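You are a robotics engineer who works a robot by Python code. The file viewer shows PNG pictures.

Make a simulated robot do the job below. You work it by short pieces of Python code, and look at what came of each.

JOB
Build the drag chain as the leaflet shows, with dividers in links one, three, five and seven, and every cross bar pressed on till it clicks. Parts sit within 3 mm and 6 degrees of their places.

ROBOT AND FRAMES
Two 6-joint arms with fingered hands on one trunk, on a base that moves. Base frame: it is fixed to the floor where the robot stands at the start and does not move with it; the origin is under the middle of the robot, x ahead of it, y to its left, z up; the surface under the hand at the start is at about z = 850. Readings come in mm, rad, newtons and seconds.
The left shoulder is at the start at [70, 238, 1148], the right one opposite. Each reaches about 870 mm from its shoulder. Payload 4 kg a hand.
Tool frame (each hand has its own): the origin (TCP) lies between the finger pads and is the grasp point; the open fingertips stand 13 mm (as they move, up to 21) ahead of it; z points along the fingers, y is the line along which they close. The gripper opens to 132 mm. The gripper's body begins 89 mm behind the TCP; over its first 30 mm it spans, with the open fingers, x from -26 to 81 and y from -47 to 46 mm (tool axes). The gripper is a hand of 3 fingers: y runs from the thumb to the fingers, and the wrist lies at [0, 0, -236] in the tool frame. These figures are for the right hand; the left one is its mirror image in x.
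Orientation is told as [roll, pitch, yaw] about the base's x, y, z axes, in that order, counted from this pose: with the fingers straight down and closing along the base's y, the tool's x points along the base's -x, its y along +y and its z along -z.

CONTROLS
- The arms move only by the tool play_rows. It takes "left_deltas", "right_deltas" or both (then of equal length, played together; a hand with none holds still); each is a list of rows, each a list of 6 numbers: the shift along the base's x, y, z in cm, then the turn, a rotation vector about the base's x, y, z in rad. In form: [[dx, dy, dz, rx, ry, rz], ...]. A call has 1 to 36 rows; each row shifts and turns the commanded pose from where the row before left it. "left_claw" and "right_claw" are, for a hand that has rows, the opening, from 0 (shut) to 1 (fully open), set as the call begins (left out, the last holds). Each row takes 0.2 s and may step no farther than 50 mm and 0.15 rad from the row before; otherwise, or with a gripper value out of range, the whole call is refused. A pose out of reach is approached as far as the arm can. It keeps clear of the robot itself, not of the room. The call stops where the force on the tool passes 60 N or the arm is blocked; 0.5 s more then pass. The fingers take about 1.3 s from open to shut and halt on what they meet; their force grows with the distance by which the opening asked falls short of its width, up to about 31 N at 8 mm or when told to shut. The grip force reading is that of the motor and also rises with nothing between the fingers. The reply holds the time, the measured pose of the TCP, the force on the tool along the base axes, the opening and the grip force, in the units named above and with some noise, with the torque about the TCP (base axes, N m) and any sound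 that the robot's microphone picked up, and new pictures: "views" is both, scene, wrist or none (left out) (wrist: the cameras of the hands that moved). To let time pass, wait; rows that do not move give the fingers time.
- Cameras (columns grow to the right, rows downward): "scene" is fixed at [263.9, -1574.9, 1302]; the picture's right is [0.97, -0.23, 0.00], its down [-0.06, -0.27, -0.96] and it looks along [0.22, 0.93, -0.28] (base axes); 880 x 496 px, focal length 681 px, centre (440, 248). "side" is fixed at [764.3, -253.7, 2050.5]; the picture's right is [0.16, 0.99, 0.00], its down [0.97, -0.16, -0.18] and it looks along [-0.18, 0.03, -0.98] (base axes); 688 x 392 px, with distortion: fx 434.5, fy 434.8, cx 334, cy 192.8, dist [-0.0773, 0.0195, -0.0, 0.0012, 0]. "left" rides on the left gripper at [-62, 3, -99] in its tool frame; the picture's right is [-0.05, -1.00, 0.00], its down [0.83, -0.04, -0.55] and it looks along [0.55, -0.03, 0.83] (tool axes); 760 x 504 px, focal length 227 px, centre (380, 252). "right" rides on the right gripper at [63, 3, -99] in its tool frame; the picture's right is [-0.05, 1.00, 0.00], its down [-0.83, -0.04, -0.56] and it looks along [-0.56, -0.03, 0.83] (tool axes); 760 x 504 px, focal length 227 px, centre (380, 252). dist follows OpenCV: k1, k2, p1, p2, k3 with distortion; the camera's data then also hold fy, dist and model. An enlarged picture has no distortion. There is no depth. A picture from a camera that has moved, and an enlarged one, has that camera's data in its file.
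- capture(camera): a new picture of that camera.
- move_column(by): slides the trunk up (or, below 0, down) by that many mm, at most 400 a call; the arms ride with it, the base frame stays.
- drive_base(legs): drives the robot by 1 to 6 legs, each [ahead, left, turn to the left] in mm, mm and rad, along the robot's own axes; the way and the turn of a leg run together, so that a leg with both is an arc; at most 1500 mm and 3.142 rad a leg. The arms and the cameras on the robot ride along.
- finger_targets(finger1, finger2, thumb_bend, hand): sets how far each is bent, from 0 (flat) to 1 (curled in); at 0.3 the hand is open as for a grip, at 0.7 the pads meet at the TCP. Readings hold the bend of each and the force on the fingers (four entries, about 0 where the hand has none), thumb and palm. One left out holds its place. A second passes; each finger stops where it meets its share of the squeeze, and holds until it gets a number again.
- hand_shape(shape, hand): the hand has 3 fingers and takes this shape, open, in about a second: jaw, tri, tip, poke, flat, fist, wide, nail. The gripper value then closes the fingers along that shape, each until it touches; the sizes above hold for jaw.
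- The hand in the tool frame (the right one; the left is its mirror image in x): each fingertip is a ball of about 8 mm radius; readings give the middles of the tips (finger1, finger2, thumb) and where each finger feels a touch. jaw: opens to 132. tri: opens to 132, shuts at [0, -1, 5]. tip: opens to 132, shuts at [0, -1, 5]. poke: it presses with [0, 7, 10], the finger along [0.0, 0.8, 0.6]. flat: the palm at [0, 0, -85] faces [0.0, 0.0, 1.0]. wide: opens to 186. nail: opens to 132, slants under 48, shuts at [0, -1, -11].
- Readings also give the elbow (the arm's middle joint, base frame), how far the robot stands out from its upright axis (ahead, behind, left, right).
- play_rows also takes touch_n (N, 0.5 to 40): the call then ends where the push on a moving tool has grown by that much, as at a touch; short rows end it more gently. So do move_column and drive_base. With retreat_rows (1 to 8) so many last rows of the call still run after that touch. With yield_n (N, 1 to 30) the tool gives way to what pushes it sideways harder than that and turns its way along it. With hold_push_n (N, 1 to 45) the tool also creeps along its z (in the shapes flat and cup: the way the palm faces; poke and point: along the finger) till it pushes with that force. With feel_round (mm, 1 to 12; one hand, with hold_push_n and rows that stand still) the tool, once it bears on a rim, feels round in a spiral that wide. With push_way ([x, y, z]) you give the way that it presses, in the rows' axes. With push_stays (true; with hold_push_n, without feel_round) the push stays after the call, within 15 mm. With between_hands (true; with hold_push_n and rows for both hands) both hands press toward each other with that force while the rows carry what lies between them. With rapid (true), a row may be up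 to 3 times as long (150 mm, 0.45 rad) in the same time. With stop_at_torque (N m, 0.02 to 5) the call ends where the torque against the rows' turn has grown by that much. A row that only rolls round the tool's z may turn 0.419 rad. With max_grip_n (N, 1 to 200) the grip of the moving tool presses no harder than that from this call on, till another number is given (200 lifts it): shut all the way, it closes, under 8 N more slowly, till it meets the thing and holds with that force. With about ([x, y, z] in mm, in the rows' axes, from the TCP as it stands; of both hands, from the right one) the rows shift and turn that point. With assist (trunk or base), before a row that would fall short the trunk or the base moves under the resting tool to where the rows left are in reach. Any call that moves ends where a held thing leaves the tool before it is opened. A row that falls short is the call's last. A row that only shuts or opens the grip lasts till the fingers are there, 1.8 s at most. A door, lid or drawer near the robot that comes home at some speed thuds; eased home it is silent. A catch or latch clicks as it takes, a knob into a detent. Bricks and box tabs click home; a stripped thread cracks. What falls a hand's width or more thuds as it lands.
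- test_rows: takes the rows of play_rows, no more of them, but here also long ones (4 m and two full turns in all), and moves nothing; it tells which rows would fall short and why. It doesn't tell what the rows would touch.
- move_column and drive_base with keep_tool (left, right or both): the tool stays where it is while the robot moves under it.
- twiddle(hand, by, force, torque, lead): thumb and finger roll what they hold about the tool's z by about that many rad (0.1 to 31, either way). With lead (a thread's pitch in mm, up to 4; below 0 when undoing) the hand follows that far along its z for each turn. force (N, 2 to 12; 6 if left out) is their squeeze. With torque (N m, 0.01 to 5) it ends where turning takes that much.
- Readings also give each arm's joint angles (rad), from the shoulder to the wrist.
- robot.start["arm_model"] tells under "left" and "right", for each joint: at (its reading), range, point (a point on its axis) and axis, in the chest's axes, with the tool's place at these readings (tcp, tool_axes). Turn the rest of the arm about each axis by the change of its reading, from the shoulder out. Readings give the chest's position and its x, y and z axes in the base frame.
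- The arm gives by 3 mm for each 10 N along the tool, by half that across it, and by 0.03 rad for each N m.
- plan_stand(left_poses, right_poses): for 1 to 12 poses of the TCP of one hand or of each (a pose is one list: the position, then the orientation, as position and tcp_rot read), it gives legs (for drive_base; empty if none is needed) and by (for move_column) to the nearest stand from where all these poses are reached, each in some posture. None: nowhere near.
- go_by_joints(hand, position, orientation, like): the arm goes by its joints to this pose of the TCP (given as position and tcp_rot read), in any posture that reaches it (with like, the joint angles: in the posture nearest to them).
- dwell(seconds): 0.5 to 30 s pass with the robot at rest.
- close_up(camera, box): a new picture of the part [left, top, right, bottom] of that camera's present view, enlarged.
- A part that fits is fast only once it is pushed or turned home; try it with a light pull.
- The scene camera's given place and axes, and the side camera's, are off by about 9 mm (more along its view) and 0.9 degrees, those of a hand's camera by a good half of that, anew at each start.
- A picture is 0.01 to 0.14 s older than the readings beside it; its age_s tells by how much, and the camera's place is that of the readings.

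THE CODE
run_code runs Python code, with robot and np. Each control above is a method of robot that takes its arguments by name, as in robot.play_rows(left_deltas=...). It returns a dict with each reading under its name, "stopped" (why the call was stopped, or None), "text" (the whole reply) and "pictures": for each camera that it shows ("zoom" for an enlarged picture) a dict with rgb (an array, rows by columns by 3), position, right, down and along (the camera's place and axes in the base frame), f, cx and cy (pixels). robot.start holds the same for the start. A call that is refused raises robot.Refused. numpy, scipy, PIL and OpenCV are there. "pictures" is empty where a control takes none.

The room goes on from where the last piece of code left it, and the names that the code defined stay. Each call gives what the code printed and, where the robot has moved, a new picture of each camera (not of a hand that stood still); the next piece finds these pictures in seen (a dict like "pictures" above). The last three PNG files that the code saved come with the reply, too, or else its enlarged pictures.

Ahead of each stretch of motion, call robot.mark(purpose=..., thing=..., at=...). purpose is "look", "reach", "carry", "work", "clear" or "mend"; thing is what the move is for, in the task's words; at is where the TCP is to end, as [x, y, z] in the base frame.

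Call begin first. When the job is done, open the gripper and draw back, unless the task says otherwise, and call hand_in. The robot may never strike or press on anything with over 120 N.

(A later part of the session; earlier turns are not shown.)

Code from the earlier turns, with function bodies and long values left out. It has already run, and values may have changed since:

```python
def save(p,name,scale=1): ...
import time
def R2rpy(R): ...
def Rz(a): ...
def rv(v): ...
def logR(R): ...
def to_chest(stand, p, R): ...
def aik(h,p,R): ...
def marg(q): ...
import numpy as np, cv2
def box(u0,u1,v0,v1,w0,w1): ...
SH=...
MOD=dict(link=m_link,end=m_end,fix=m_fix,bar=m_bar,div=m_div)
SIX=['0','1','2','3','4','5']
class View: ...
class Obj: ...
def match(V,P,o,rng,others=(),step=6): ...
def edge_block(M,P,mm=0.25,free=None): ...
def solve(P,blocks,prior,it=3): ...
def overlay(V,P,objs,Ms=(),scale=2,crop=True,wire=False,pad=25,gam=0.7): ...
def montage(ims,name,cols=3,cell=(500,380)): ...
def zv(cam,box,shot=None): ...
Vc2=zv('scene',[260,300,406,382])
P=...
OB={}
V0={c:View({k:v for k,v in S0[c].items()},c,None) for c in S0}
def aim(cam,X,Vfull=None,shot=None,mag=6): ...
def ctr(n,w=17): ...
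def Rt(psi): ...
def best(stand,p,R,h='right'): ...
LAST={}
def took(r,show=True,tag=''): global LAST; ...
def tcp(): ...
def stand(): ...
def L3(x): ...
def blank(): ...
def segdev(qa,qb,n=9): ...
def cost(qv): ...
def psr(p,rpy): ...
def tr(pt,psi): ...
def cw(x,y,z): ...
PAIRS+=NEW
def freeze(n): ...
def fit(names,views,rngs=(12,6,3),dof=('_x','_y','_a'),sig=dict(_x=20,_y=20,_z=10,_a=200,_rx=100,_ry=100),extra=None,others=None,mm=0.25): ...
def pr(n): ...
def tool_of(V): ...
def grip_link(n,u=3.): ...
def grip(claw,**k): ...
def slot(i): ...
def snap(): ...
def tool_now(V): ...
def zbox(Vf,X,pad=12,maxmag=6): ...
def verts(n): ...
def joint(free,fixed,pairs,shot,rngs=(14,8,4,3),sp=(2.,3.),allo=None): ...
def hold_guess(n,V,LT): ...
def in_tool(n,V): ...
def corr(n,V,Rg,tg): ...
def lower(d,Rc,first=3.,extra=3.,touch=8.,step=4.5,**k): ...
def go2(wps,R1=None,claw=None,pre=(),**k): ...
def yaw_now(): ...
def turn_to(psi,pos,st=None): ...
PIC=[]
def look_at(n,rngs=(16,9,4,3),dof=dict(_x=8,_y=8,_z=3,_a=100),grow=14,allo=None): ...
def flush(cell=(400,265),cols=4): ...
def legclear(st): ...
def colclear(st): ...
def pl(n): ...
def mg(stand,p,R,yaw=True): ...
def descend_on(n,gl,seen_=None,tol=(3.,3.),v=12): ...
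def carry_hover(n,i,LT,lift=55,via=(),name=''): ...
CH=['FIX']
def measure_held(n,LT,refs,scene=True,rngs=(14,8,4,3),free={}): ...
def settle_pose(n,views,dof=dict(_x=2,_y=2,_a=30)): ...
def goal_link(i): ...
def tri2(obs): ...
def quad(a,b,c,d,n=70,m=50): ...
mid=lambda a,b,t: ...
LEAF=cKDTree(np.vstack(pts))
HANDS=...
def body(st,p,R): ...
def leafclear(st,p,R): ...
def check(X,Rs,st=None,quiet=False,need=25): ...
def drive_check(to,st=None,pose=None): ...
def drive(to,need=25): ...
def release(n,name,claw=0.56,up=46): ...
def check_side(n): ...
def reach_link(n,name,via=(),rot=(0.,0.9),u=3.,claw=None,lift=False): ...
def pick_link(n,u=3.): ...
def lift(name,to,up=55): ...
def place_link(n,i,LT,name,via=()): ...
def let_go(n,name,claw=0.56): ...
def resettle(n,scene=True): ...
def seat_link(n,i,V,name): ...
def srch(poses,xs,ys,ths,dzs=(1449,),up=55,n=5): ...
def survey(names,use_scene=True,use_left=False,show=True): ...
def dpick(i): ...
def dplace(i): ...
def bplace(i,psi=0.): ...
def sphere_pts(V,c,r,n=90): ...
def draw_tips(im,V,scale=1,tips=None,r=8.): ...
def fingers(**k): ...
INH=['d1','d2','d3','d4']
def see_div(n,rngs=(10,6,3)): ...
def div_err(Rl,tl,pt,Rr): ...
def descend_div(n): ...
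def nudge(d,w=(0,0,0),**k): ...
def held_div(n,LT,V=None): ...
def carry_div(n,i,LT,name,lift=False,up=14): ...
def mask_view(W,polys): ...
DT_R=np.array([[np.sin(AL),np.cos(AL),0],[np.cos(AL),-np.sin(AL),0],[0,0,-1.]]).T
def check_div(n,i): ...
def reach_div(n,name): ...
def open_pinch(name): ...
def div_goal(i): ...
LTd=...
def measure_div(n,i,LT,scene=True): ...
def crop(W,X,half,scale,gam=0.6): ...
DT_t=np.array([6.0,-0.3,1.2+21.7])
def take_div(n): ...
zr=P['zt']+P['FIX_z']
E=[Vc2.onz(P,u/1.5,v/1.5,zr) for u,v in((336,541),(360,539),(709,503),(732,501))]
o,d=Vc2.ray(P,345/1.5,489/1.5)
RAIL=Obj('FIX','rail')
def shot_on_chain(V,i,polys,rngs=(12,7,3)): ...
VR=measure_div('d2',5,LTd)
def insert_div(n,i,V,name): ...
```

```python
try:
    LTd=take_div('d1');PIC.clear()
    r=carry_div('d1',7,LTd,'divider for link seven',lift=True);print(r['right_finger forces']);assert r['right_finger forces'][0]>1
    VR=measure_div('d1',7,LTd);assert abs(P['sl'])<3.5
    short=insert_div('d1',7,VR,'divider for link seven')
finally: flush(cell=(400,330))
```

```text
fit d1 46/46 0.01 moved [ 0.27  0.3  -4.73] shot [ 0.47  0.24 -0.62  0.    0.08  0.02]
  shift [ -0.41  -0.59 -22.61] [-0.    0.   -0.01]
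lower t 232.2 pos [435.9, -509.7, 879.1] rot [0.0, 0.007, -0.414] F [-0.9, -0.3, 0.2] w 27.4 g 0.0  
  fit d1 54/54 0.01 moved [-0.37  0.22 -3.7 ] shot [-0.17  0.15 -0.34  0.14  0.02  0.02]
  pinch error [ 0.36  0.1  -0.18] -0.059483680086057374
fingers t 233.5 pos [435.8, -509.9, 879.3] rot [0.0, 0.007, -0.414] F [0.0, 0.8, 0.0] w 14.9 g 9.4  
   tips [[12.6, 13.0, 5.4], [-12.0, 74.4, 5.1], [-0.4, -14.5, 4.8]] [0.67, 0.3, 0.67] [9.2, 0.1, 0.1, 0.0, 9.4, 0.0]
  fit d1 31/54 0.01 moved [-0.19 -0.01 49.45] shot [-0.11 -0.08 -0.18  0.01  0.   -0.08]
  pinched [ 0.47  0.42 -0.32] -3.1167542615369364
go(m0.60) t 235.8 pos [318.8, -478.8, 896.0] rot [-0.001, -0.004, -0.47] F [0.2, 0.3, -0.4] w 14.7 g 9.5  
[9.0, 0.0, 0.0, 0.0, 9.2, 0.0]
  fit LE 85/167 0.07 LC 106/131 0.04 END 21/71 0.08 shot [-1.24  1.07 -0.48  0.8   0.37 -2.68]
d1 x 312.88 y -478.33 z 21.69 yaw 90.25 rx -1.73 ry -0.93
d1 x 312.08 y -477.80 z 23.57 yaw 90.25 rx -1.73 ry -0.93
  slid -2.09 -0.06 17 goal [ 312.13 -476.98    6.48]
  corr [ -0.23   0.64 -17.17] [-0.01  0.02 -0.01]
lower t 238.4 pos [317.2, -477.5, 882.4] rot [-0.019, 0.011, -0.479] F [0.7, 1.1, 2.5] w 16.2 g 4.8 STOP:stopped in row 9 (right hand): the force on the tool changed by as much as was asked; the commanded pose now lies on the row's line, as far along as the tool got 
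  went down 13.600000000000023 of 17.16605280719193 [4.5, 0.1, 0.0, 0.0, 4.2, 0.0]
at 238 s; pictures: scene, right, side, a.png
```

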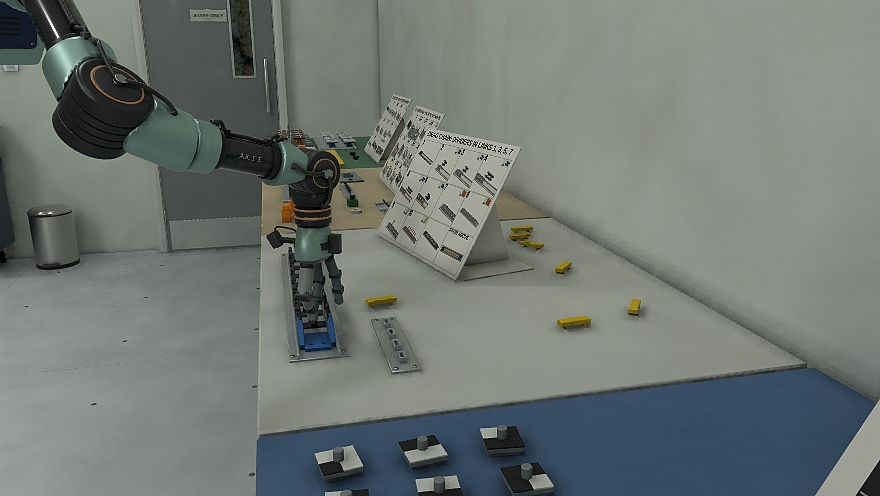

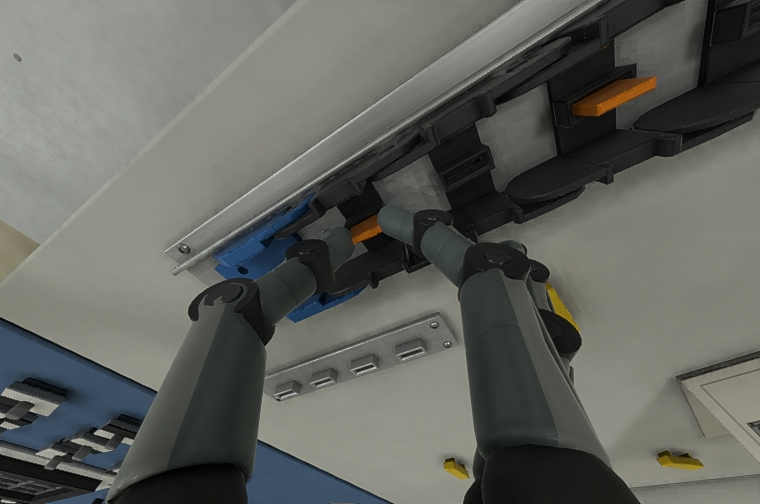

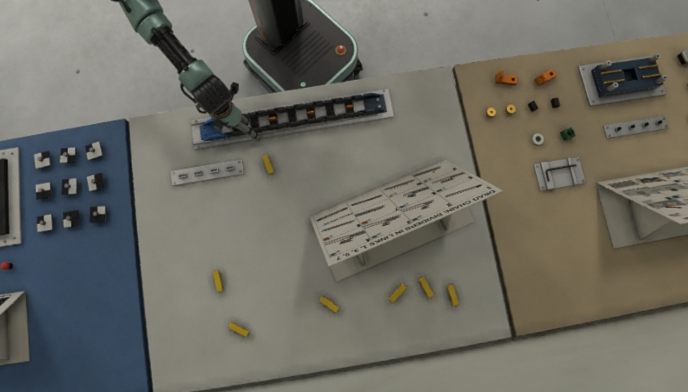

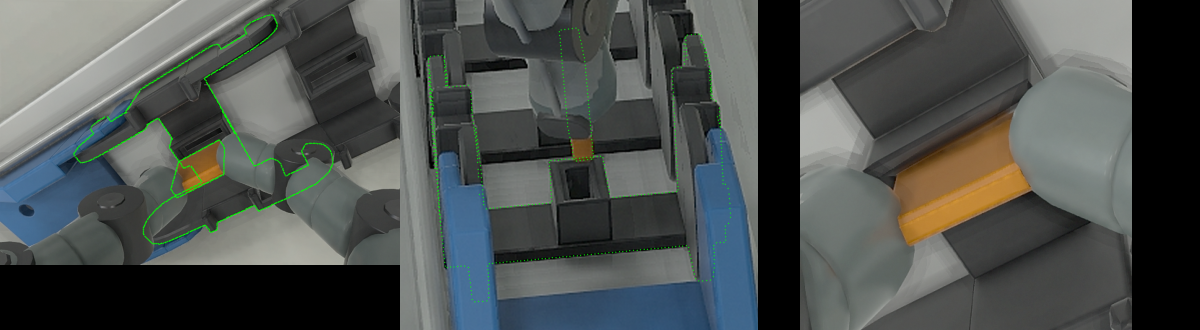

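```python
def bgrip(n,k=0): return (OB[n].world(P,np.array([0,0,15.7])),P[n+'_a']*1e-3-np.pi/2+k*np.pi)
def wrap(a): return (a+np.pi)%(2*np.pi)-np.pi
def bestH(h,st,p,R):
    pc,Rc=to_chest(st,p,R)
    for fam,q,el in aik(h,pc,Rc):
        if fam=='down' and q[4]<0: return q,Rz(st[2])@el+[st[0],st[1],st[3]]
    return None,None
def leafH(h,st,p,R):
    q,el=bestH(h,st,p,R);sg=1 if h=='left' else -1;sh=Rz(st[2])@[68.8,sg*237.6,0]+[st[0],st[1],st[3]];w=p-236*R[:,2];t=np.linspace(0,1,13)[:,None]
    B=np.vstack([np.c_[(HANDS[:,:3]*[-sg,1,1])@R.T+p,HANDS[:,3]],np.c_[el+(w-el)*t,np.linspace(60,45,13)],np.c_[sh+(el-sh)*t,np.full(13,60)]])
    return (LEAF.query(B[:,:3])[0]-B[:,3]).min()
def far_search(h,names,ths,n=3):
    out=[]
    for th in ths:
        t=np.radians(th);xm=colclear((0,0,t))
        for x in (xm-30,xm-50,xm-80):
            for y in range(-520,-60,20):
                if legclear(np.array((x,y,t)))<40: continue
                for z in (1400,1425,1449,1470,1492):
                    st=(x,y,t,z);sc=[]
                    for nm in names:
                        b=(-9,)
                        for k in(0,1):
                            p,psi=bgrip(nm,k);q,el=bestH(h,st,p,Rt(psi))
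                            if q is None: continue
                            m=marg(q);m[2]=q[2]-0.3;m[1]=min(m[1],1.2-q[1])
                            if m.min()<0: continue
                            c=leafH(h,st,p,Rt(psi));b=max(b,(min(m.min()*200,c),round(float(m.min()),2),round(c),k))
                        sc.append(b)
                        if b[0]<0: break
                    if min(sc)[0]>0: out.append((round(min(sc)[0]),round(x),y,th,z,[s[1:] for s in sc]))
    out.sort(reverse=True);return out[:n]
t=time.time()
for nm in (['b7'],['b6'],['b5'],['b4'],['b5','b6','b7']): print('R',nm,far_search('right',nm,(15,30,45,60,75,90),2))
print('L',far_search('left',['b5','b6','b7'],(-15,-30,-45),3));print(time.time()-t)
blank()
```

```text
R ['b7'] [(25, 105, -180, 90, 1400, [(0.14, 25, 1)]), (21, 105, -160, 90, 1400, [(0.11, 29, 1)])]
R ['b6'] [(30, 105, -160, 90, 1470, [(0.21, 30, 1)]), (30, 105, -180, 90, 1449, [(0.15, 30, 1)])]
R ['b5'] [(28, 105, -160, 90, 1470, [(0.19, 28, 0)]), (26, 105, -180, 90, 1470, [(0.19, 26, 0)])]
R ['b4'] [(6, 229, -180, 15, 1492, [(0.11, 6, 1)]), (6, 229, -240, 15, 1470, [(0.13, 6, 1)])]
R ['b5', 'b6', 'b7'] [(10, 122, -120, 75, 1449, [(0.13, 25, 0), (0.24, 19, 1), (0.05, 36, 1)]), (10, 122, -140, 75, 1425, [(0.05, 25, 0), (0.2, 13, 1), (0.23, 20, 1)])]
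L [(6, 200, -120, -30, 1492, [(0.2, 13, 1), (0.43, 6, 1), (0.09, 46, 1)]), (6, 172, -340, -45, 1400, [(0.13, 6, 1), (0.04, 23, 1), (0.15, 23, 1)]), (5, 200, -140, -30, 1492, [(0.29, 8, 1), (0.46, 5, 1), (0.09, 46, 1)])]
13.404920816421509
at 238 s; pictures: none, as the robot has not moved
```

```python
HANDS=np.array([[0,0,-236,42],[0,0,-200,38],[0,0,-160,38],[0,20,-120,32],[0,-20,-120,32],[66,3,-105,22],[-35,0,-115,20]]+[[x,sg*y,z,r] for sg in(1,-1) for x in(-12,12) for y,z,r in((22,5,9),(36,-15,12),(48,-45,13),(35,-80,14))],float)
FR=np.interp(np.linspace(0,1,17),[0,0.12,0.2,0.5,0.58,0.85,1],[64,62,46,44,33,35,42])
def bodyH(h,st,p,R):
    q,el=bestH(h,st,p,R);sg=1 if h=='left' else -1;sh=Rz(st[2])@[68.8,sg*237.6,0]+[st[0],st[1],st[3]];w=p-236*R[:,2];t=np.linspace(0,1,17)[:,None]
    return np.vstack([np.c_[(HANDS[:,:3]*[-sg,1,1])@R.T+p,HANDS[:,3]],np.c_[el+(w-el)*t,FR],np.c_[sh+(el-sh)*t,np.full(17,55)]])
def leafH(h,st,p,R,arg=False):
    B=bodyH(h,st,p,R);c=LEAF.query(B[:,:3])[0]-B[:,3];return (c.min(),B[c.argmin()].round()) if arg else c.min()
def leafclear(st,p,R): return leafH('right',st,p,R)
t=time.time()
for nm in (['b7'],['b6'],['b5'],['b4'],['b5','b6','b7']): print('R',nm,far_search('right',nm,(15,30,45,60,70,80,90),2))
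print('L',far_search('left',['b5','b6','b7'],(-15,-30,-45),3));print(time.time()-t)
blank()
```

```text
R ['b7'] [(36, 116, -120, 80, 1425, [(0.24, 36, 1)]), (35, 116, -140, 80, 1425, [(0.22, 35, 1)])]
R ['b6'] [(42, 105, -160, 90, 1470, [(0.21, 42, 1)]), (40, 116, -120, 80, 1492, [(0.27, 40, 1)])]
R ['b5'] [(43, 116, -120, 80, 1492, [(0.25, 43, 0)]), (41, 116, -140, 80, 1492, [(0.26, 41, 0)])]
R ['b4'] [(27, 200, -280, 30, 1492, [(0.22, 27, 0)]), (27, 200, -320, 30, 1470, [(0.25, 27, 0)])]
R ['b5', 'b6', 'b7'] [(12, 130, -120, 70, 1425, [(0.11, 31, 0), (0.27, 12, 1), (0.31, 23, 1)]), (7, 130, -140, 70, 1425, [(0.15, 24, 0), (0.31, 7, 1), (0.21, 26, 1)])]
L [(15, 200, -120, -30, 1492, [(0.2, 23, 1), (0.43, 15, 1), (0.09, 55, 1)]), (13, 200, -140, -30, 1492, [(0.29, 18, 1), (0.46, 13, 1), (0.09, 55, 1)]), (13, 200, -160, -30, 1492, [(0.35, 14, 1), (0.47, 13, 1), (0.07, 56, 1)])]
17.10190725326538
at 238 s; pictures: none, as the robot has not moved
```

```python
Vs=V0['scene']
def at_y(V,u,v,y): o,d=V.ray(P,u,v);return o+d*(y-o[1])/d[1]
print('heading45 base(98,-524): collar',at_y(Vs,177,315,-630),'col',at_y(Vs,174,345,-630),'back',at_y(Vs,25,305,-600))
print('heading0: back',at_y(Vs,59,228,-70),'front',at_y(Vs,121,228,-70))
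Vl=View(robot.capture(camera='left')['pictures']['left'],'left','lx');W=zv('left',[380,120,560,380],'lx');save({'rgb':W.rgb},'a.png',1.3);print(stand(),LAST['stands out'])
```

```text
heading45 base(98,-524): collar [ 120.03 -630.    952.94] col [ 111.68 -630.    909.11] back [ -73.58 -600.    974.69]
heading0: back [-168.29  -70.    957.71] front [-51.83 -70.   950.39]
(-251.0, -255.5, np.float64(0.6144370848607885), 1448.3) [420.0, 269.0, 582.0, 563.0]
at 238 s; pictures: a.png
```

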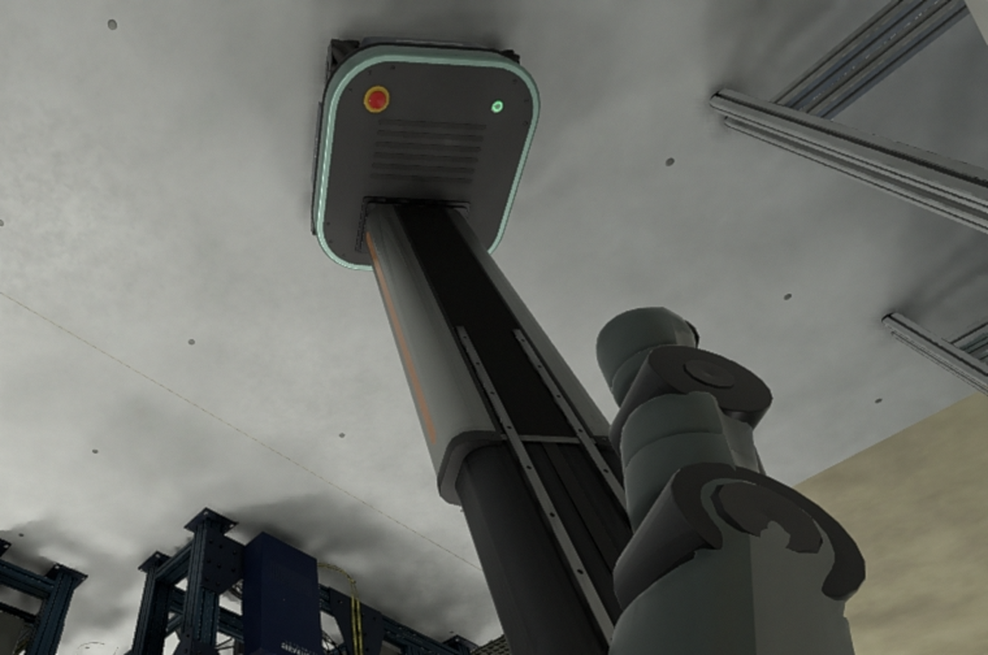

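```python
GB=np.array([0,0,15.7])
def reach_bar(n,name,k=0,via=(),claw=None,lift=False,rot=(0.,0.9),zc=None):
    g,psi=bgrip(n,k);psi=wrap(psi);hv=g+[0,0,26];robot.mark(purpose='reach',thing=name,at=L3(g));p,R=tcp();zc=zc or P['zt']+68
    w=([np.r_[p[:2],zc+6]] if lift else [])+list(via)+[np.r_[hv[:2],zc],hv]
    return go2(w,Rt(psi),turn=turn_to(psi,hv),v=38,w=0.145,blend=([16] if lift else [])+[60]*len(via)+[16],rot=rot,hold=1,claw=claw)
try:
    open_pinch('divider in link seven');p,R=tcp();go2([p+[0,0,44]],v=20)
    reach_bar('b1','cross bar for link one',k=1,claw=0.22)
    print(LAST['right_fingertips'])
    check_div('d1',7);survey(CH[1:])
    s=look_at('b1',dof=dict(_x=8,_y=8,_z=1,_a=100))
finally: flush(cell=(600,400))
```

```text
fingers t 239.3 pos [318.2, -478.4, 880.6] rot [-0.018, 0.009, -0.477] F [0.2, 0.3, 0.4] w 28.7 g 0.0  
   tips [[12.5, 20.2, 5.8], [-12.0, 74.4, 5.1], [0.8, -22.0, 4.0]] [0.63, 0.3, 0.63] [0.0, 0.0, 0.1, 0.1, 0.0, 0.0]
go(m0.69) t 240.3 pos [318.8, -478.3, 923.6] rot [-0.018, 0.009, -0.477] F [0.2, 0.2, -0.2] w 27.0 g 0.1  
go(m0.51) t 242.2 pos [438.1, -400.0, 894.9] rot [-0.003, -0.001, 0.21] F [0.3, 0.6, 0.8] w 29.5 g 0.0  
[[11.7, 20.9, 4.8], [-12.5, 24.8, 4.1], [0.2, -23.0, 4.3]]
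  divider 7 top off by [-0.06 -0.03 -0.42] lean 0.3 [('scene', 27)]
   1 LA off place [ 0.35 -0.65 -0.54] moved [0.04 0.01]
   2 LB off place [-0.18 -1.08 -0.31] moved [0.02 0.04]
   3 LG off place [-0.7  -1.4  -0.01] moved [-0.01  0.17]
   4 LD off place [-0.36 -1.11 -0.31] moved [0.06 0.16]
   5 LF off place [-0.74 -0.5  -0.82] moved [-0.    0.16]
   6 LC off place [ 0.2  -0.01 -0.07] moved [ 0.11 -0.07]
   7 LE off place [ 0.75  0.04 -0.13] moved [ 0.09 -0.68]
   8 END off place [0.7  1.49 0.13] moved [-0.05  0.38]
  fit b1/ri 171/172 0.21
  seen b1 moved [-0.81  0.61  1.41  1.76]
at 242 s; pictures: scene, right, side, a.png
```

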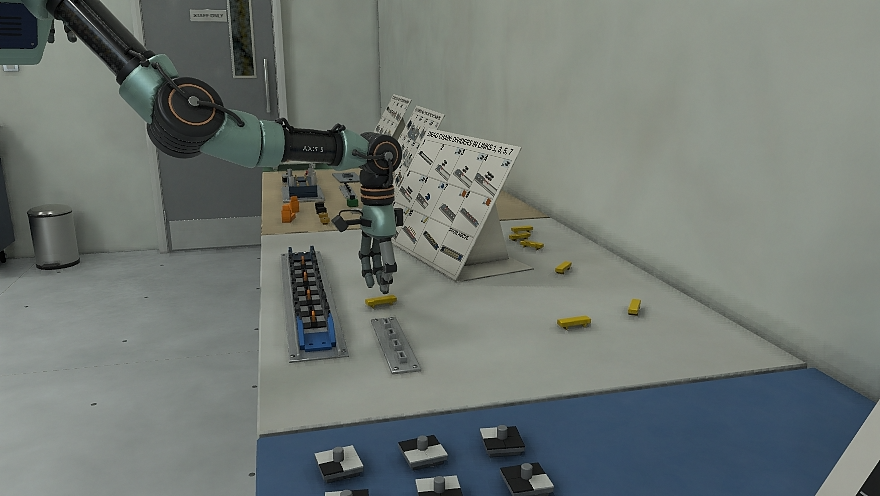

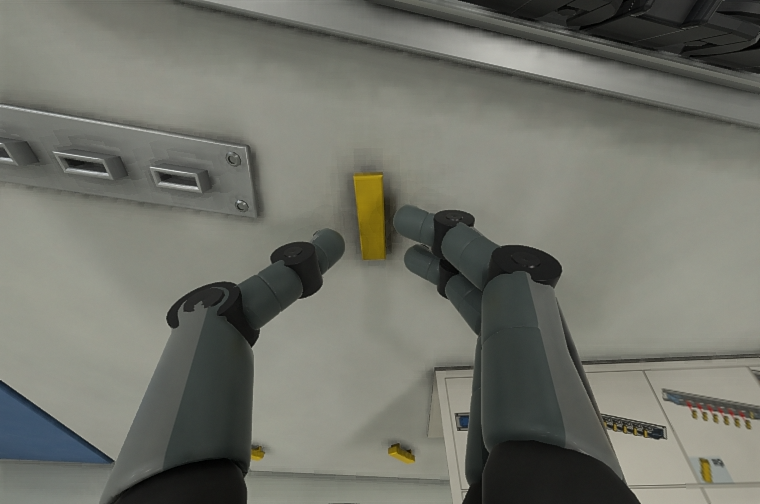

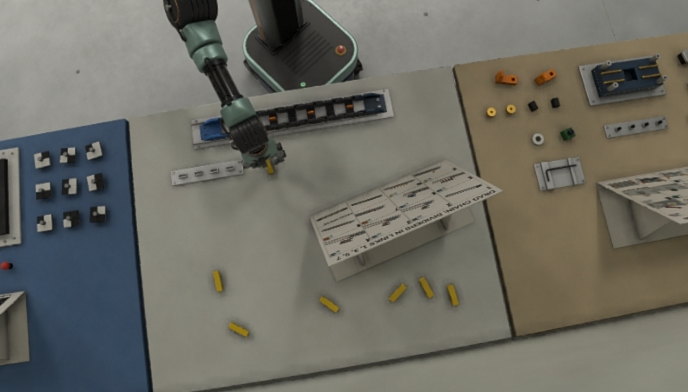

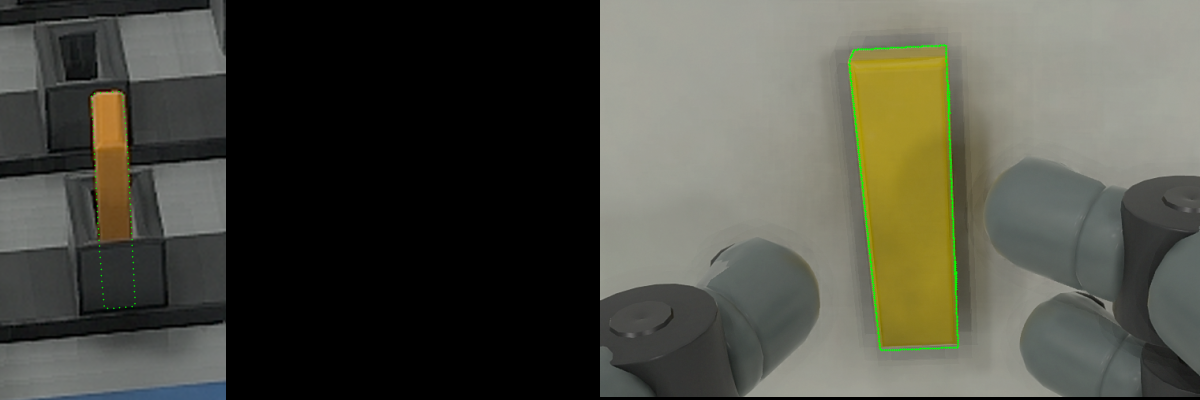

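```python
def bevbox(u0,u1,v0,v1,w0,w1,b):
    o=[]
    for u,su in((u0,1),(u1,-1)):
        for v,sv in((v0,1),(v1,-1)):
            for w,sw in((w0,1),(w1,-1)):
                o+=[(u,v+sv*b,w+sw*b),(u+su*b,v,w+sw*b),(u+su*b,v+sv*b,w)]
    return np.array(o).reshape(2,12,3)
def m_bar(P):
    o=[bevbox(-P['bu'],P['bu'],-P['bv'],P['bv'],P['bl'],P['bl']+P['bt'],P['bb'])]
    for g in(1,-1): o.append(box(-P['blu'],P['blu'],g*P['bl0'],g*P['bl1'],P['bz'],P['bl']+1))
    return o
MOD['bar']=m_bar;SH['bar']=SH['bar'][:7]+['bb','bz'];P.update(bb=0.7,bz=0.2,bu=8.,bv=28.,bl=6.,bt=8.);_LC.clear()
bp=[(V,[n for n in ns if OB[n].kind=='bar']) for V,ns in PAIRS];bp=[(V,ns) for V,ns in bp if ns]+[(s[1],['b1'])]
pri={k:(P[k],0.7) for k in SH['bar']};pri.update({s[0].shot+'_%d'%k:(0.,0.8 if k<3 else 1.3) for k in range(6)})
for i in range(1,8): pri.update({'b%d'%i+d:(P['b%d'%i+d],sg) for d,sg in dict(_x=1,_y=1,_a=20).items()})
for rng in(8,4,3):
    Ms=[match(V,P,OB[n],rng,(),step=4) for V,ns in bp for n in ns];Ms=[m for m in Ms if m];B=[edge_block(M,P,0.15) for M in Ms];solve(P,B,pri,3)
print({k:round(float(P[k]),2) for k in SH['bar']},np.array([P[s[0].shot+'_'+k] for k in SIX]),[float(np.round(np.median(abs(b[0](P))*M['sig']*M['mmpx']),2)) for b,M in zip(B,Ms)])
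s=look_at('b1',dof=dict(_x=8,_y=8,_z=3,_a=100));PIC.clear();blank()
```

```text
{'bu': 7.75, 'bv': 27.78, 'bl': 6.03, 'bt': 8.25, 'blu': 7.91, 'bl0': 16.09, 'bl1': 19.56, 'bb': 0.42, 'bz': 0.62} [-0.55 -0.02  0.74  0.42  0.59  0.28] [0.06, 0.09, 0.12, 0.08, 0.09, 0.1, 0.1, 0.1, 0.07, 0.14, 0.17, 0.06, 0.17, 0.25, 0.21, 0.06, 0.08, 0.08, 0.15, 0.08, 0.1, 0.05, 0.13]
  fit b1/ri 171/171 0.13
  seen b1 moved [-0.63  0.55  0.81  0.05]
at 242 s; pictures: none, as the robot has not moved
```

```python
def see_bar(n): return look_at(n,rngs=(16,9,4,3),dof=dict(_x=8,_y=8,_z=0.35,_a=100))
def pick_bar(n):
    V,W,Rl,tl=see_bar(n);pt,Rr=tool_now(V);pt[2]=(pt[2]+tcp()[0][2])/2
    psi=np.arctan2(Rl[1,0],Rl[0,0])-np.pi/2;cur=R2rpy(Rr)[2];psi+=np.pi*np.round((cur-psi)/np.pi)
    d=tl+Rl@GB-pt;print('  shift',d);assert np.linalg.norm(d[:2])<12 and -32<d[2]<-20
    r=lower(d,Rt(psi)@Rr.T,first=7,extra=0,touch=4.,step=5)
    V,W,Rl,tl=see_bar(n);pt,Rr=tool_now(V);e=Rr.T@(tl+Rl@GB-pt);print('  grip point in tool',e,'tcp z over table',tcp()[0][2]-P['zt'])
    if abs(e[0])>2.0 or abs(e[1])>2.5 or abs(e[2])>1.8:
        assert abs(e).max()<5;nudge(Rr@e);V,W,Rl,tl=see_bar(n);pt,Rr=tool_now(V);e=Rr.T@(tl+Rl@GB-pt);print('  grip point in tool',e)
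    r=grip(0.);print('  ',r['right_fingertips'],r['right_finger forces']);assert 8<r['right_grip_width']<19
    freeze(n);Rb=np.array([[0,1,0],[1,0,0],[0,0,-1.]]);return Rb,np.array([e[0],0.,GB[2]+e[2]])
def bar_goal(i):
    R,t=OB[CH[i]].pose(P);return Rz(np.arctan2(R[1,0],R[0,0])),t+[0,0,24.7-6.03]
def carry_bar(n,i,LT,name,via=(),lift=False,up=14,rot=None):
    Rg,tg=bar_goal(i);Rtool=Rg@LT[0].T;g=tg-Rtool@LT[1];hv=g+[0,0,up];p,R=tcp();zc=P['zt']+70
    robot.mark(purpose='carry',thing=name,at=L3(g))
    w=([np.r_[p[:2],zc+4]] if lift else [])+list(via)+[np.r_[hv[:2],zc],hv]
    return go2(w,Rtool,turn=turn_to(R2rpy(Rtool)[2],hv),v=36,w=0.14,blend=([22] if lift else [])+[60]*len(via)+[12],rot=rot or (0.2 if lift else 0,0.85),hold=1)
try:
    LTb=pick_bar('b1');PIC[:]=PIC[-1:]
    r=carry_bar('b1',1,LTb,'cross bar for link one',lift=True);print(r['right_fingertips'],r['right_finger forces'])
    Wc=aim('scene',tcp()[0]);PIC.append(crop(Wc,tcp()[0]+[0,0,-10],130,3,0.8))
finally: flush(cell=(600,500))
```

```text
fit b1/ri 171/171 0.15
  seen b1 moved [-0.46  0.56  0.31  0.19]
  shift [ -0.09   0.77 -26.1 ]
lower t 243.8 pos [437.9, -398.3, 868.9] rot [0.005, -0.002, 0.202] F [0.1, -0.1, 0.3] w 29.8 g 0.0  
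  fit b1/ri 180/180 0.12
  seen b1 moved [-1.94  0.77  0.31  2.03]
  grip point in tool [-1.05 -0.56  0.6 ] tcp z over table 16.19678888397391
grip t 245.1 pos [437.6, -398.7, 869.0] rot [0.005, -0.002, 0.202] F [0.3, -0.5, 1.1] w 13.5 g 31.4  
   [[11.8, 13.7, 5.2], [-12.0, 12.3, 5.3], [-0.6, -13.8, 3.7]] [8.1, 9.5, 0.0, 0.1, 17.2, 0.0]
go(m0.19) t 248.8 pos [313.3, -141.6, 907.2] rot [-0.001, 0.004, -0.012] F [-0.7, 0.6, 0.0] w 11.0 g 31.3  
[[12.3, 8.1, 2.1], [-12.1, 7.3, 3.7], [-0.3, -9.9, 2.0]] [9.1, 12.9, 0.0, 0.0, 29.4, 0.0]
at 249 s; pictures: scene, right, side, a.png
```

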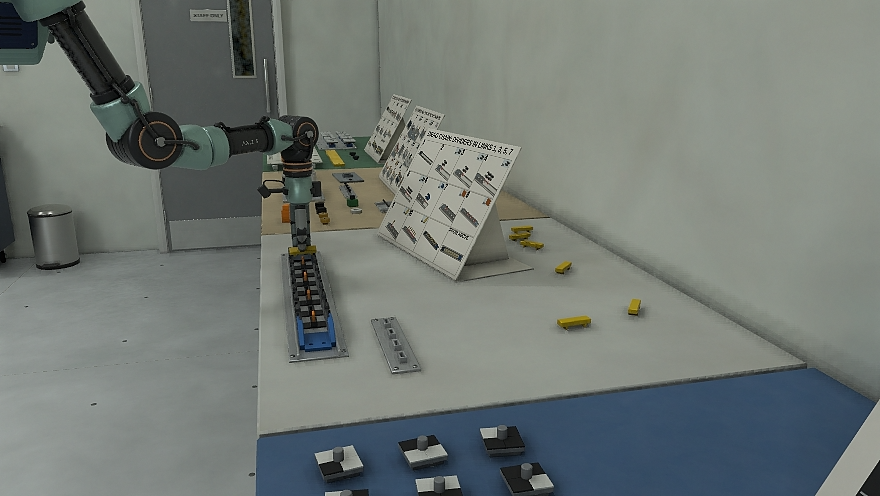

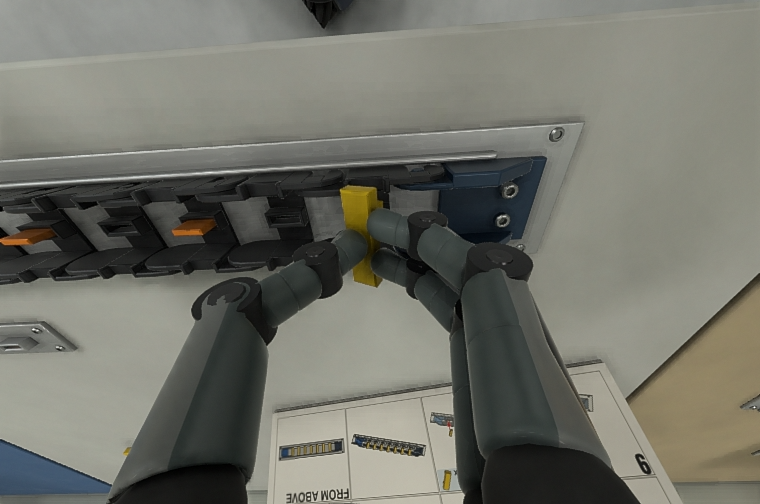

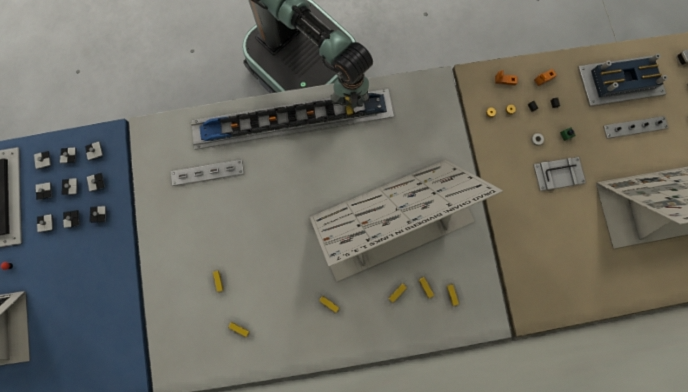

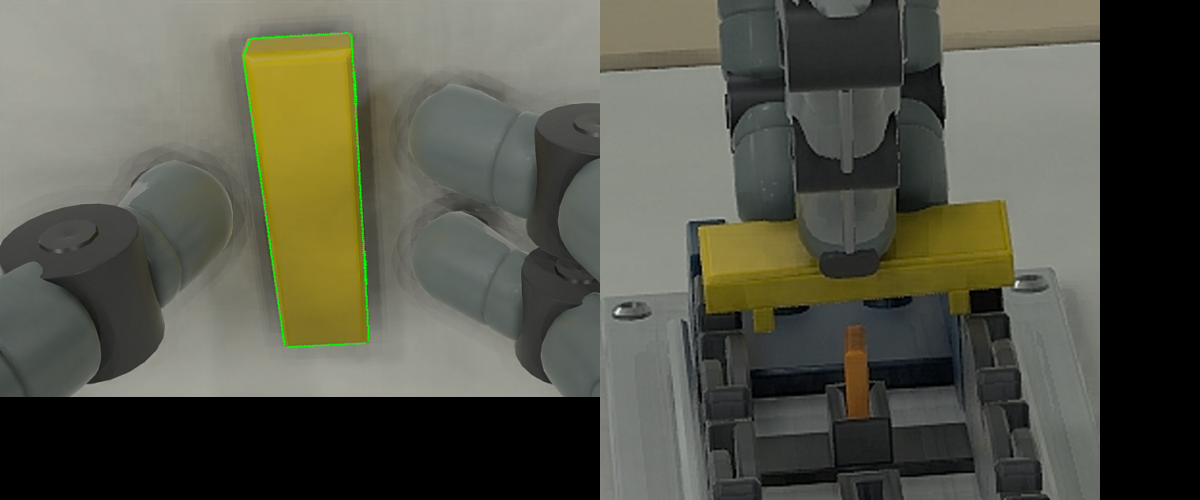

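```python
JAW_POLY=[[(328,226),(367,226),(369,264),(340,300),(280,348),(258,504),(100,504),(186,288),(248,262),(288,238)],[(365,205),(450,205),(472,233),(540,240),(575,330),(664,504),(458,504),(445,325),(400,292),(368,278)]]
def shot_for_bar(V,i,n,rngs=(12,7,3)):
    names=[CH[j] for j in range(max(0,i-2),min(8,i+2)+1)];Wl=mask_view(zbox(V,np.vstack([verts(m) for m in CH[i-1:i+2]]),pad=4),JAW_POLY);W5=mask_view(zbox(V,np.vstack([verts(m) for m in names]),pad=2),JAW_POLY)
    pri={V.shot+'_%d'%k:(0.,1.5 if k<3 else 1.5) for k in range(6)}
    pri.update({m+d:(P[m+d],s) for m in names if m!='FIX' for d,s in dict(_x=.3,_y=.4,_a=4).items()});keep={k:P[k] for k in pri if k in P}
    oc=[RAIL]+[OB[b] for b in list(BARS.values())+[n]]
    for rng in rngs:
        Ms=[match(Wl if m in CH[i-1:i+2] else W5,P,OB[m],rng,[OB[o] for o in CH if o!=m]+oc,step=5) for m in names];Ms=[m for m in Ms if m];B=[edge_block(M,P,0.2) for M in Ms];solve(P,B,pri,3)
    print('  fit',' '.join('%s %d/%d %.2f'%(M['o'].name,len(M['i']),M['N'],np.median(abs(b[0](P))*M['sig']*M['mmpx'])) for b,M in zip(B,Ms)),'shot',np.array([P[V.shot+'_'+k] for k in SIX]),'link moved',np.array([P[CH[i]+d]-keep[CH[i]+d] for d in('_x','_y')]))
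    return Wl
BARS={}
def measure_bar(n,i,LT,rngs=(20,12,6,3),zs=3.):
    V=snap();hold_guess(n,V,LT);Wl=shot_for_bar(V,i,n);hold_guess(n,V,LT)
    Wb=mask_view(zbox(V,verts(n),pad=14),JAW_POLY);Wc=aim('scene',ctr(n,5));pri={n+d:(P[n+d],s) for d,s in dict(_x=2.5,_y=2,_z=zs,_a=50,_rx=60,_ry=120).items()}
    pt,Rr=tool_now(V);m=np.zeros(Wc.rgb.shape[:2],np.uint8)
    for c,r in ([0,-12,3],10.5),([0,-25,-10],11),([12,12,3],9),([-12,12,3],9): cv2.fillPoly(m,[sphere_pts(Wc,pt+Rr@np.array(c,float),r).round().astype(np.int32)],1)
    Wc.bad=m
    for rng in rngs:
        Ms=[match(Wb,P,OB[n],rng,(),step=4),match(Wc,P,OB[n],rng,[OB[b] for j,b in BARS.items() if j>i],step=3)];Ms=[m for m in Ms if m];B=[edge_block(M,P,0.15) for M in Ms];sd=solve(P,B,pri,3)
    print('  fit',' '.join('%s %d/%d %.2f'%(M['V'].cam,len(M['i']),M['N'],np.median(abs(b[0](P))*M['sig']*M['mmpx'])) for b,M in zip(B,Ms)));pr(n)
    Rl,tl=OB[n].pose(P);Rg,tg=bar_goal(i);c=np.array([0,0,6.]);print('  seat face off goal',tl+Rl@c-tg-c,'in tool',in_tool(n,V)[1])
    PIC.append(overlay(Wl,P,[OB[n],OB[CH[i]]],scale=2,pad=20));PIC.append(overlay(Wc,P,[OB[n]],scale=3,pad=30));return V
VR=measure_bar('b1',1,(LTb[0],LTb[1]+[0,0,3]));flush(cell=(700,500))
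```

```text
fit FIX 65/131 0.06 LA 28/110 0.05 LB 72/119 0.07 LG 68/85 0.09 shot [-0.89  1.55  0.01  0.85  0.22 -0.09] link moved [0.16 0.01]
  fit right 114/260 0.05 scene 105/145 0.09
b1 x 313.78 y -150.46 z 33.39 yaw 89.63 rx -1.60 ry -25.93
  seat face off goal [ 0.92 -2.   11.96] in tool [-1.64  1.26 18.66]
at 249 s; pictures: a.png
```

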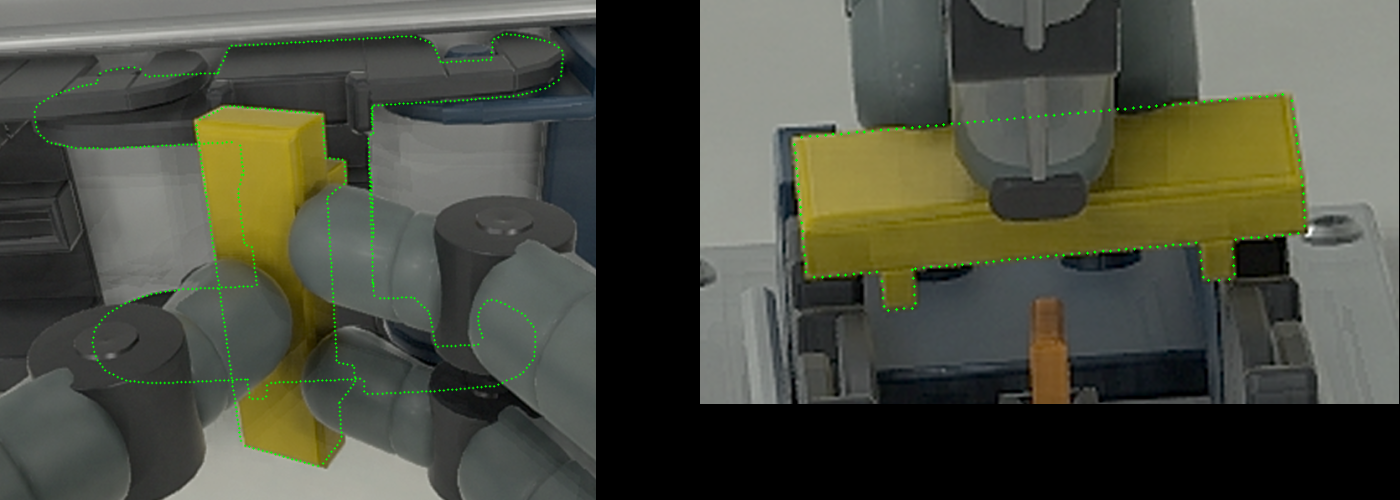

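```python
def tilted_goal(i,ry,ulow=-7.6):
    Rg,tg=bar_goal(i);R=Rg@rv([0,np.radians(ry),0]);low=tg+Rg@[ulow,0,6.03];return R,low-R@[-8,0,6.03]
Rq,tq=tilted_goal(1,-11.);LT1=in_tool('b1',VR)
d,Rc=corr('b1',VR,Rq,tq+[0,0,9.5]);p,R=tcp();print(d,logR(Rc),best(stand(),p+d,Rc@R)[0],best(stand(),p+d-[0,0,10],Rc@R)[0])
rows=[[float(x) for x in np.r_[d/10/4,logR(Rc)/4]]]*4
t=robot.test_rows(right_deltas=rows+[[0,0,-1.2,0,0,0]]);print(t['text'][:300])
try:
    assert 'fall short' not in t['text']
    robot.mark(purpose='mend',thing='cross bar for link one',at=L3(p+d))
    r=took(robot.play_rows(right_deltas=rows,touch_n=4.),tag='tilt');print(r['right_fingertips'],r['right_finger forces'])
    VR=measure_bar('b1',1,LT1,rngs=(12,6,3));print(corr('b1',VR,Rq,tq)[0],logR(corr('b1',VR,Rq,tq)[1]))
finally: flush(cell=(700,500))
```

```text
[-0.53  5.64 -1.7 ] [-0.26  0.03 -0.  ] [ 0.54 -0.1   0.93 -0.27 -1.67 -0.88] [ 0.55 -0.1   0.89 -0.27 -1.63 -0.87]
every row is in reach
right fingertips at the last pose, as now bent (base frame): [[300.0, -129.0, 888.0], [324.0, -131.0, 887.0], [312.0, -147.0, 892.0]]
tilt t 250.2 pos [312.1, -135.9, 903.5] rot [-0.265, 0.032, -0.016] F [-0.4, 0.4, 0.2] w 11.0 g 30.6  
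[[12.5, 6.7, 2.5], [-12.1, 7.3, 3.7], [-0.3, -9.9, 2.0]] [9.1, 12.9, 0.0, 0.1, 28.7, 0.1]
  fit FIX 74/152 0.07 LA 12/72 0.02 LB 57/98 0.05 LG 67/77 0.09 shot [-0.08  1.21 -1.39 -0.06  0.01 -0.65] link moved [-0.01 -0.06]
  fit right 108/253 0.07 scene 102/142 0.08
b1 x 312.94 y -144.36 z 33.09 yaw 89.45 rx -0.09 ry -11.75
  seat face off goal [-0.28  0.9  10.54] in tool [-1.67  1.27 18.68]
[ 0.32 -0.41 -9.07] [-0.01  0.   -0.  ]
at 250 s; pictures: scene, right, side, a.png
```

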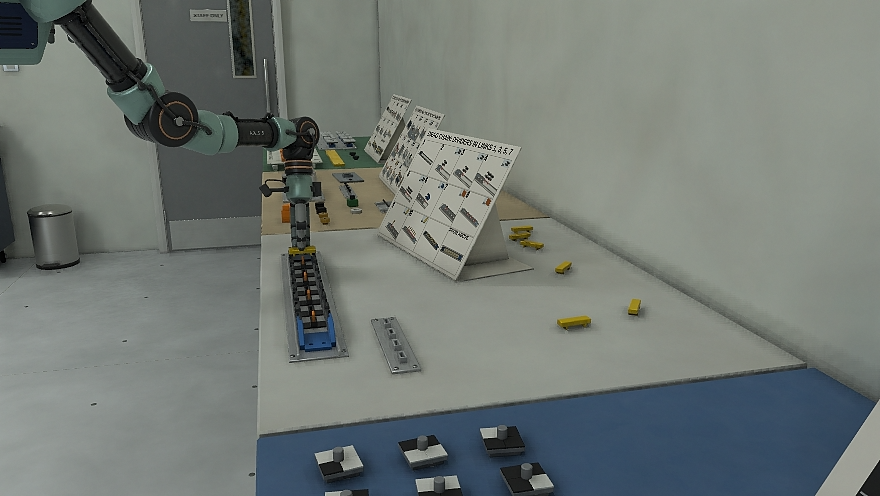

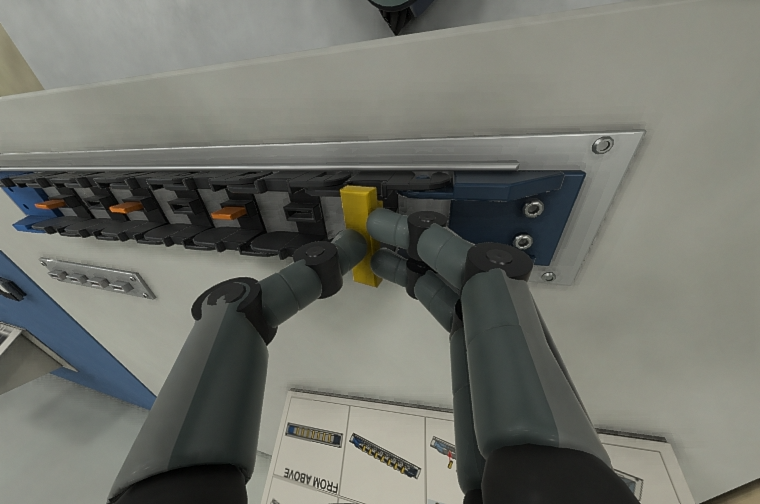

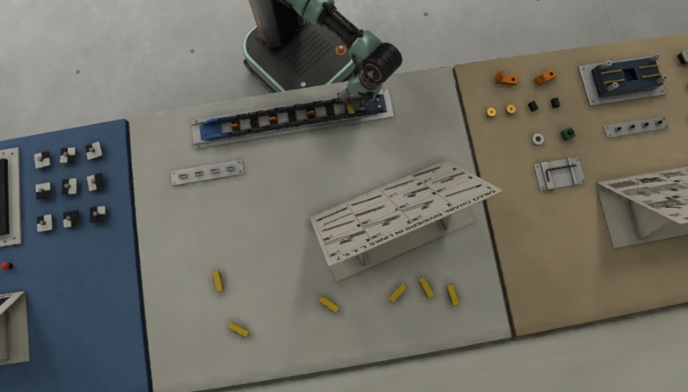

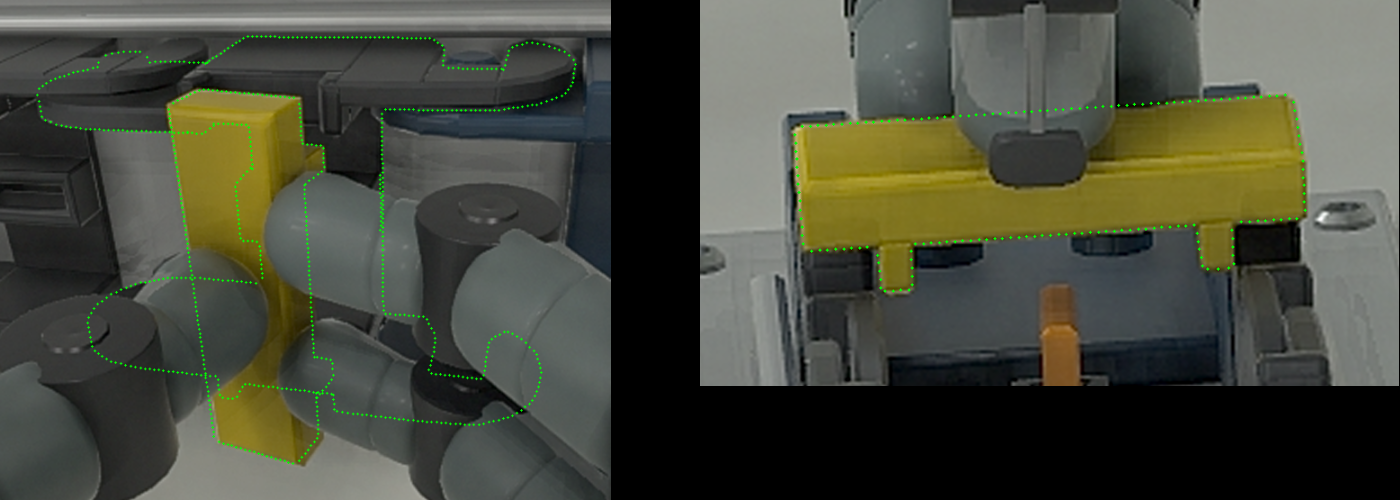

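```python
try:
    d,Rc=corr('b1',VR,Rq,tq);LT1=in_tool('b1',VR);robot.mark(purpose='carry',thing='cross bar for link one',at=L3(tcp()[0]+d))
    r=lower(d,Rc,first=1.,extra=2.,touch=3.5,step=2.);print(r['right_fingertips'],r['right_finger forces'])
    VR=measure_bar('b1',1,LT1,rngs=(12,6,3))
finally: flush(cell=(560,400))
```

```text
lower t 251.9 pos [312.4, -137.2, 899.6] rot [-0.276, 0.026, -0.016] F [-0.3, 0.8, 0.0] w 11.1 g 30.8 STOP:stopped in row 6 (right hand): the force on the tool changed by as much as was asked; the commanded pose now lies on the row's line, as far along as the tool got 
[[12.5, 6.7, 2.5], [-12.1, 7.3, 3.7], [-0.3, -9.9, 2.0]] [9.1, 13.3, 0.0, 0.0, 28.9, 0.1]
  fit FIX 73/152 0.09 LA 13/79 0.08 LB 55/96 0.08 LG 68/78 0.07 shot [-0.89  0.79 -0.08  0.32  0.15 -0.26] link moved [0.36 0.14]
  fit right 107/253 0.07 scene 102/142 0.09
b1 x 313.99 y -145.16 z 29.33 yaw 89.42 rx -0.85 ry -11.29
  seat face off goal [ 0.59 -0.15  6.76] in tool [-1.79  1.19 18.74]
at 252 s; pictures: scene, right, side, a.png
```

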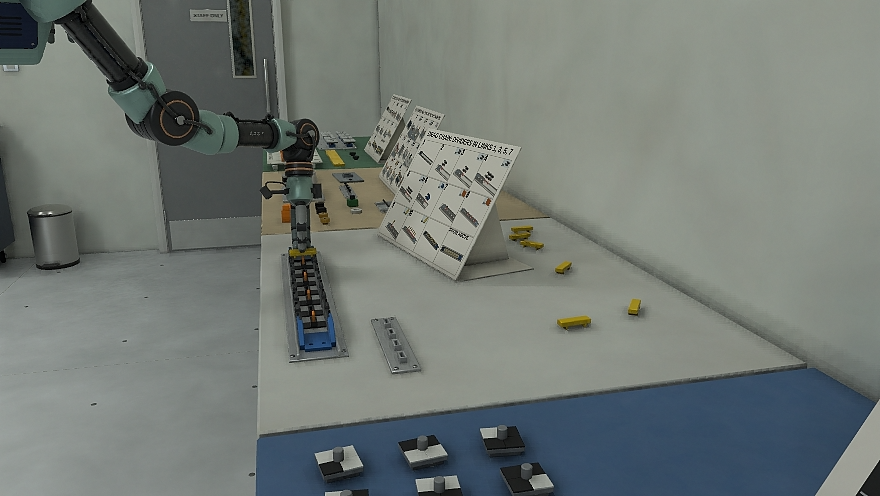

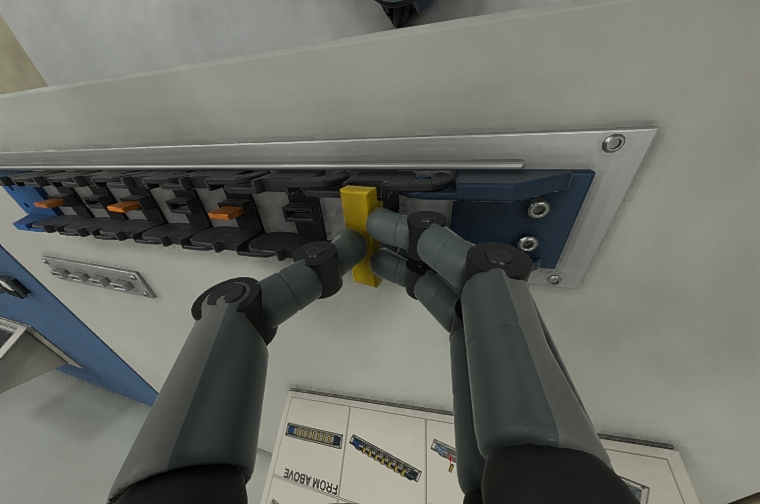

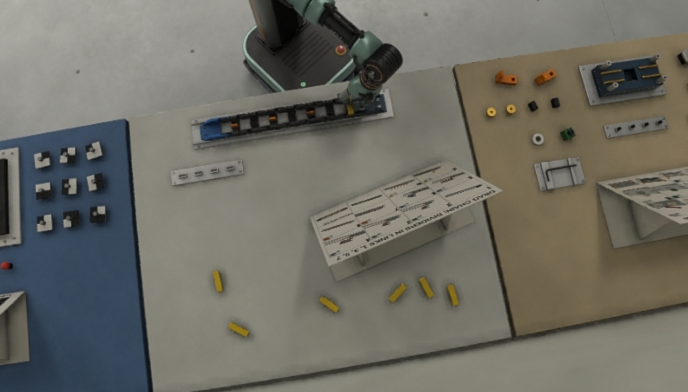

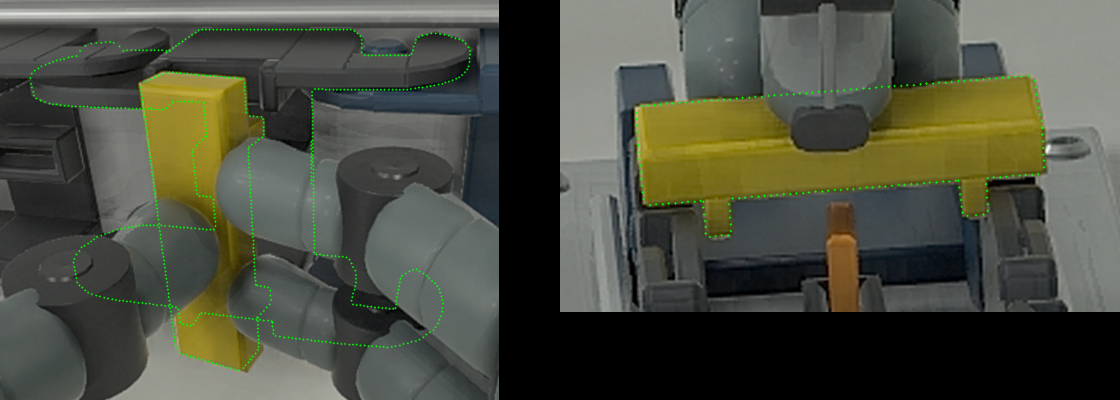

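```python
W=zv('right',[310,150,410,230],VR.shot);Wc=aim('scene',ctr('b1',0))
a=overlay(W,P,[OB['LA']],scale=1,crop=False,wire=True,gam=0.5)
montage([(255*(W.rgb/255.)**0.5).astype(np.uint8),a,crop(Wc,OB['b1'].world(P,np.array([-8,19.,2])),32,12,0.5),crop(Wc,OB['b1'].world(P,np.array([-8,-19.,2])),32,12,0.5)],'a.png',cols=2,cell=(700,480))
```

```text
at 252 s; pictures: a.png
```

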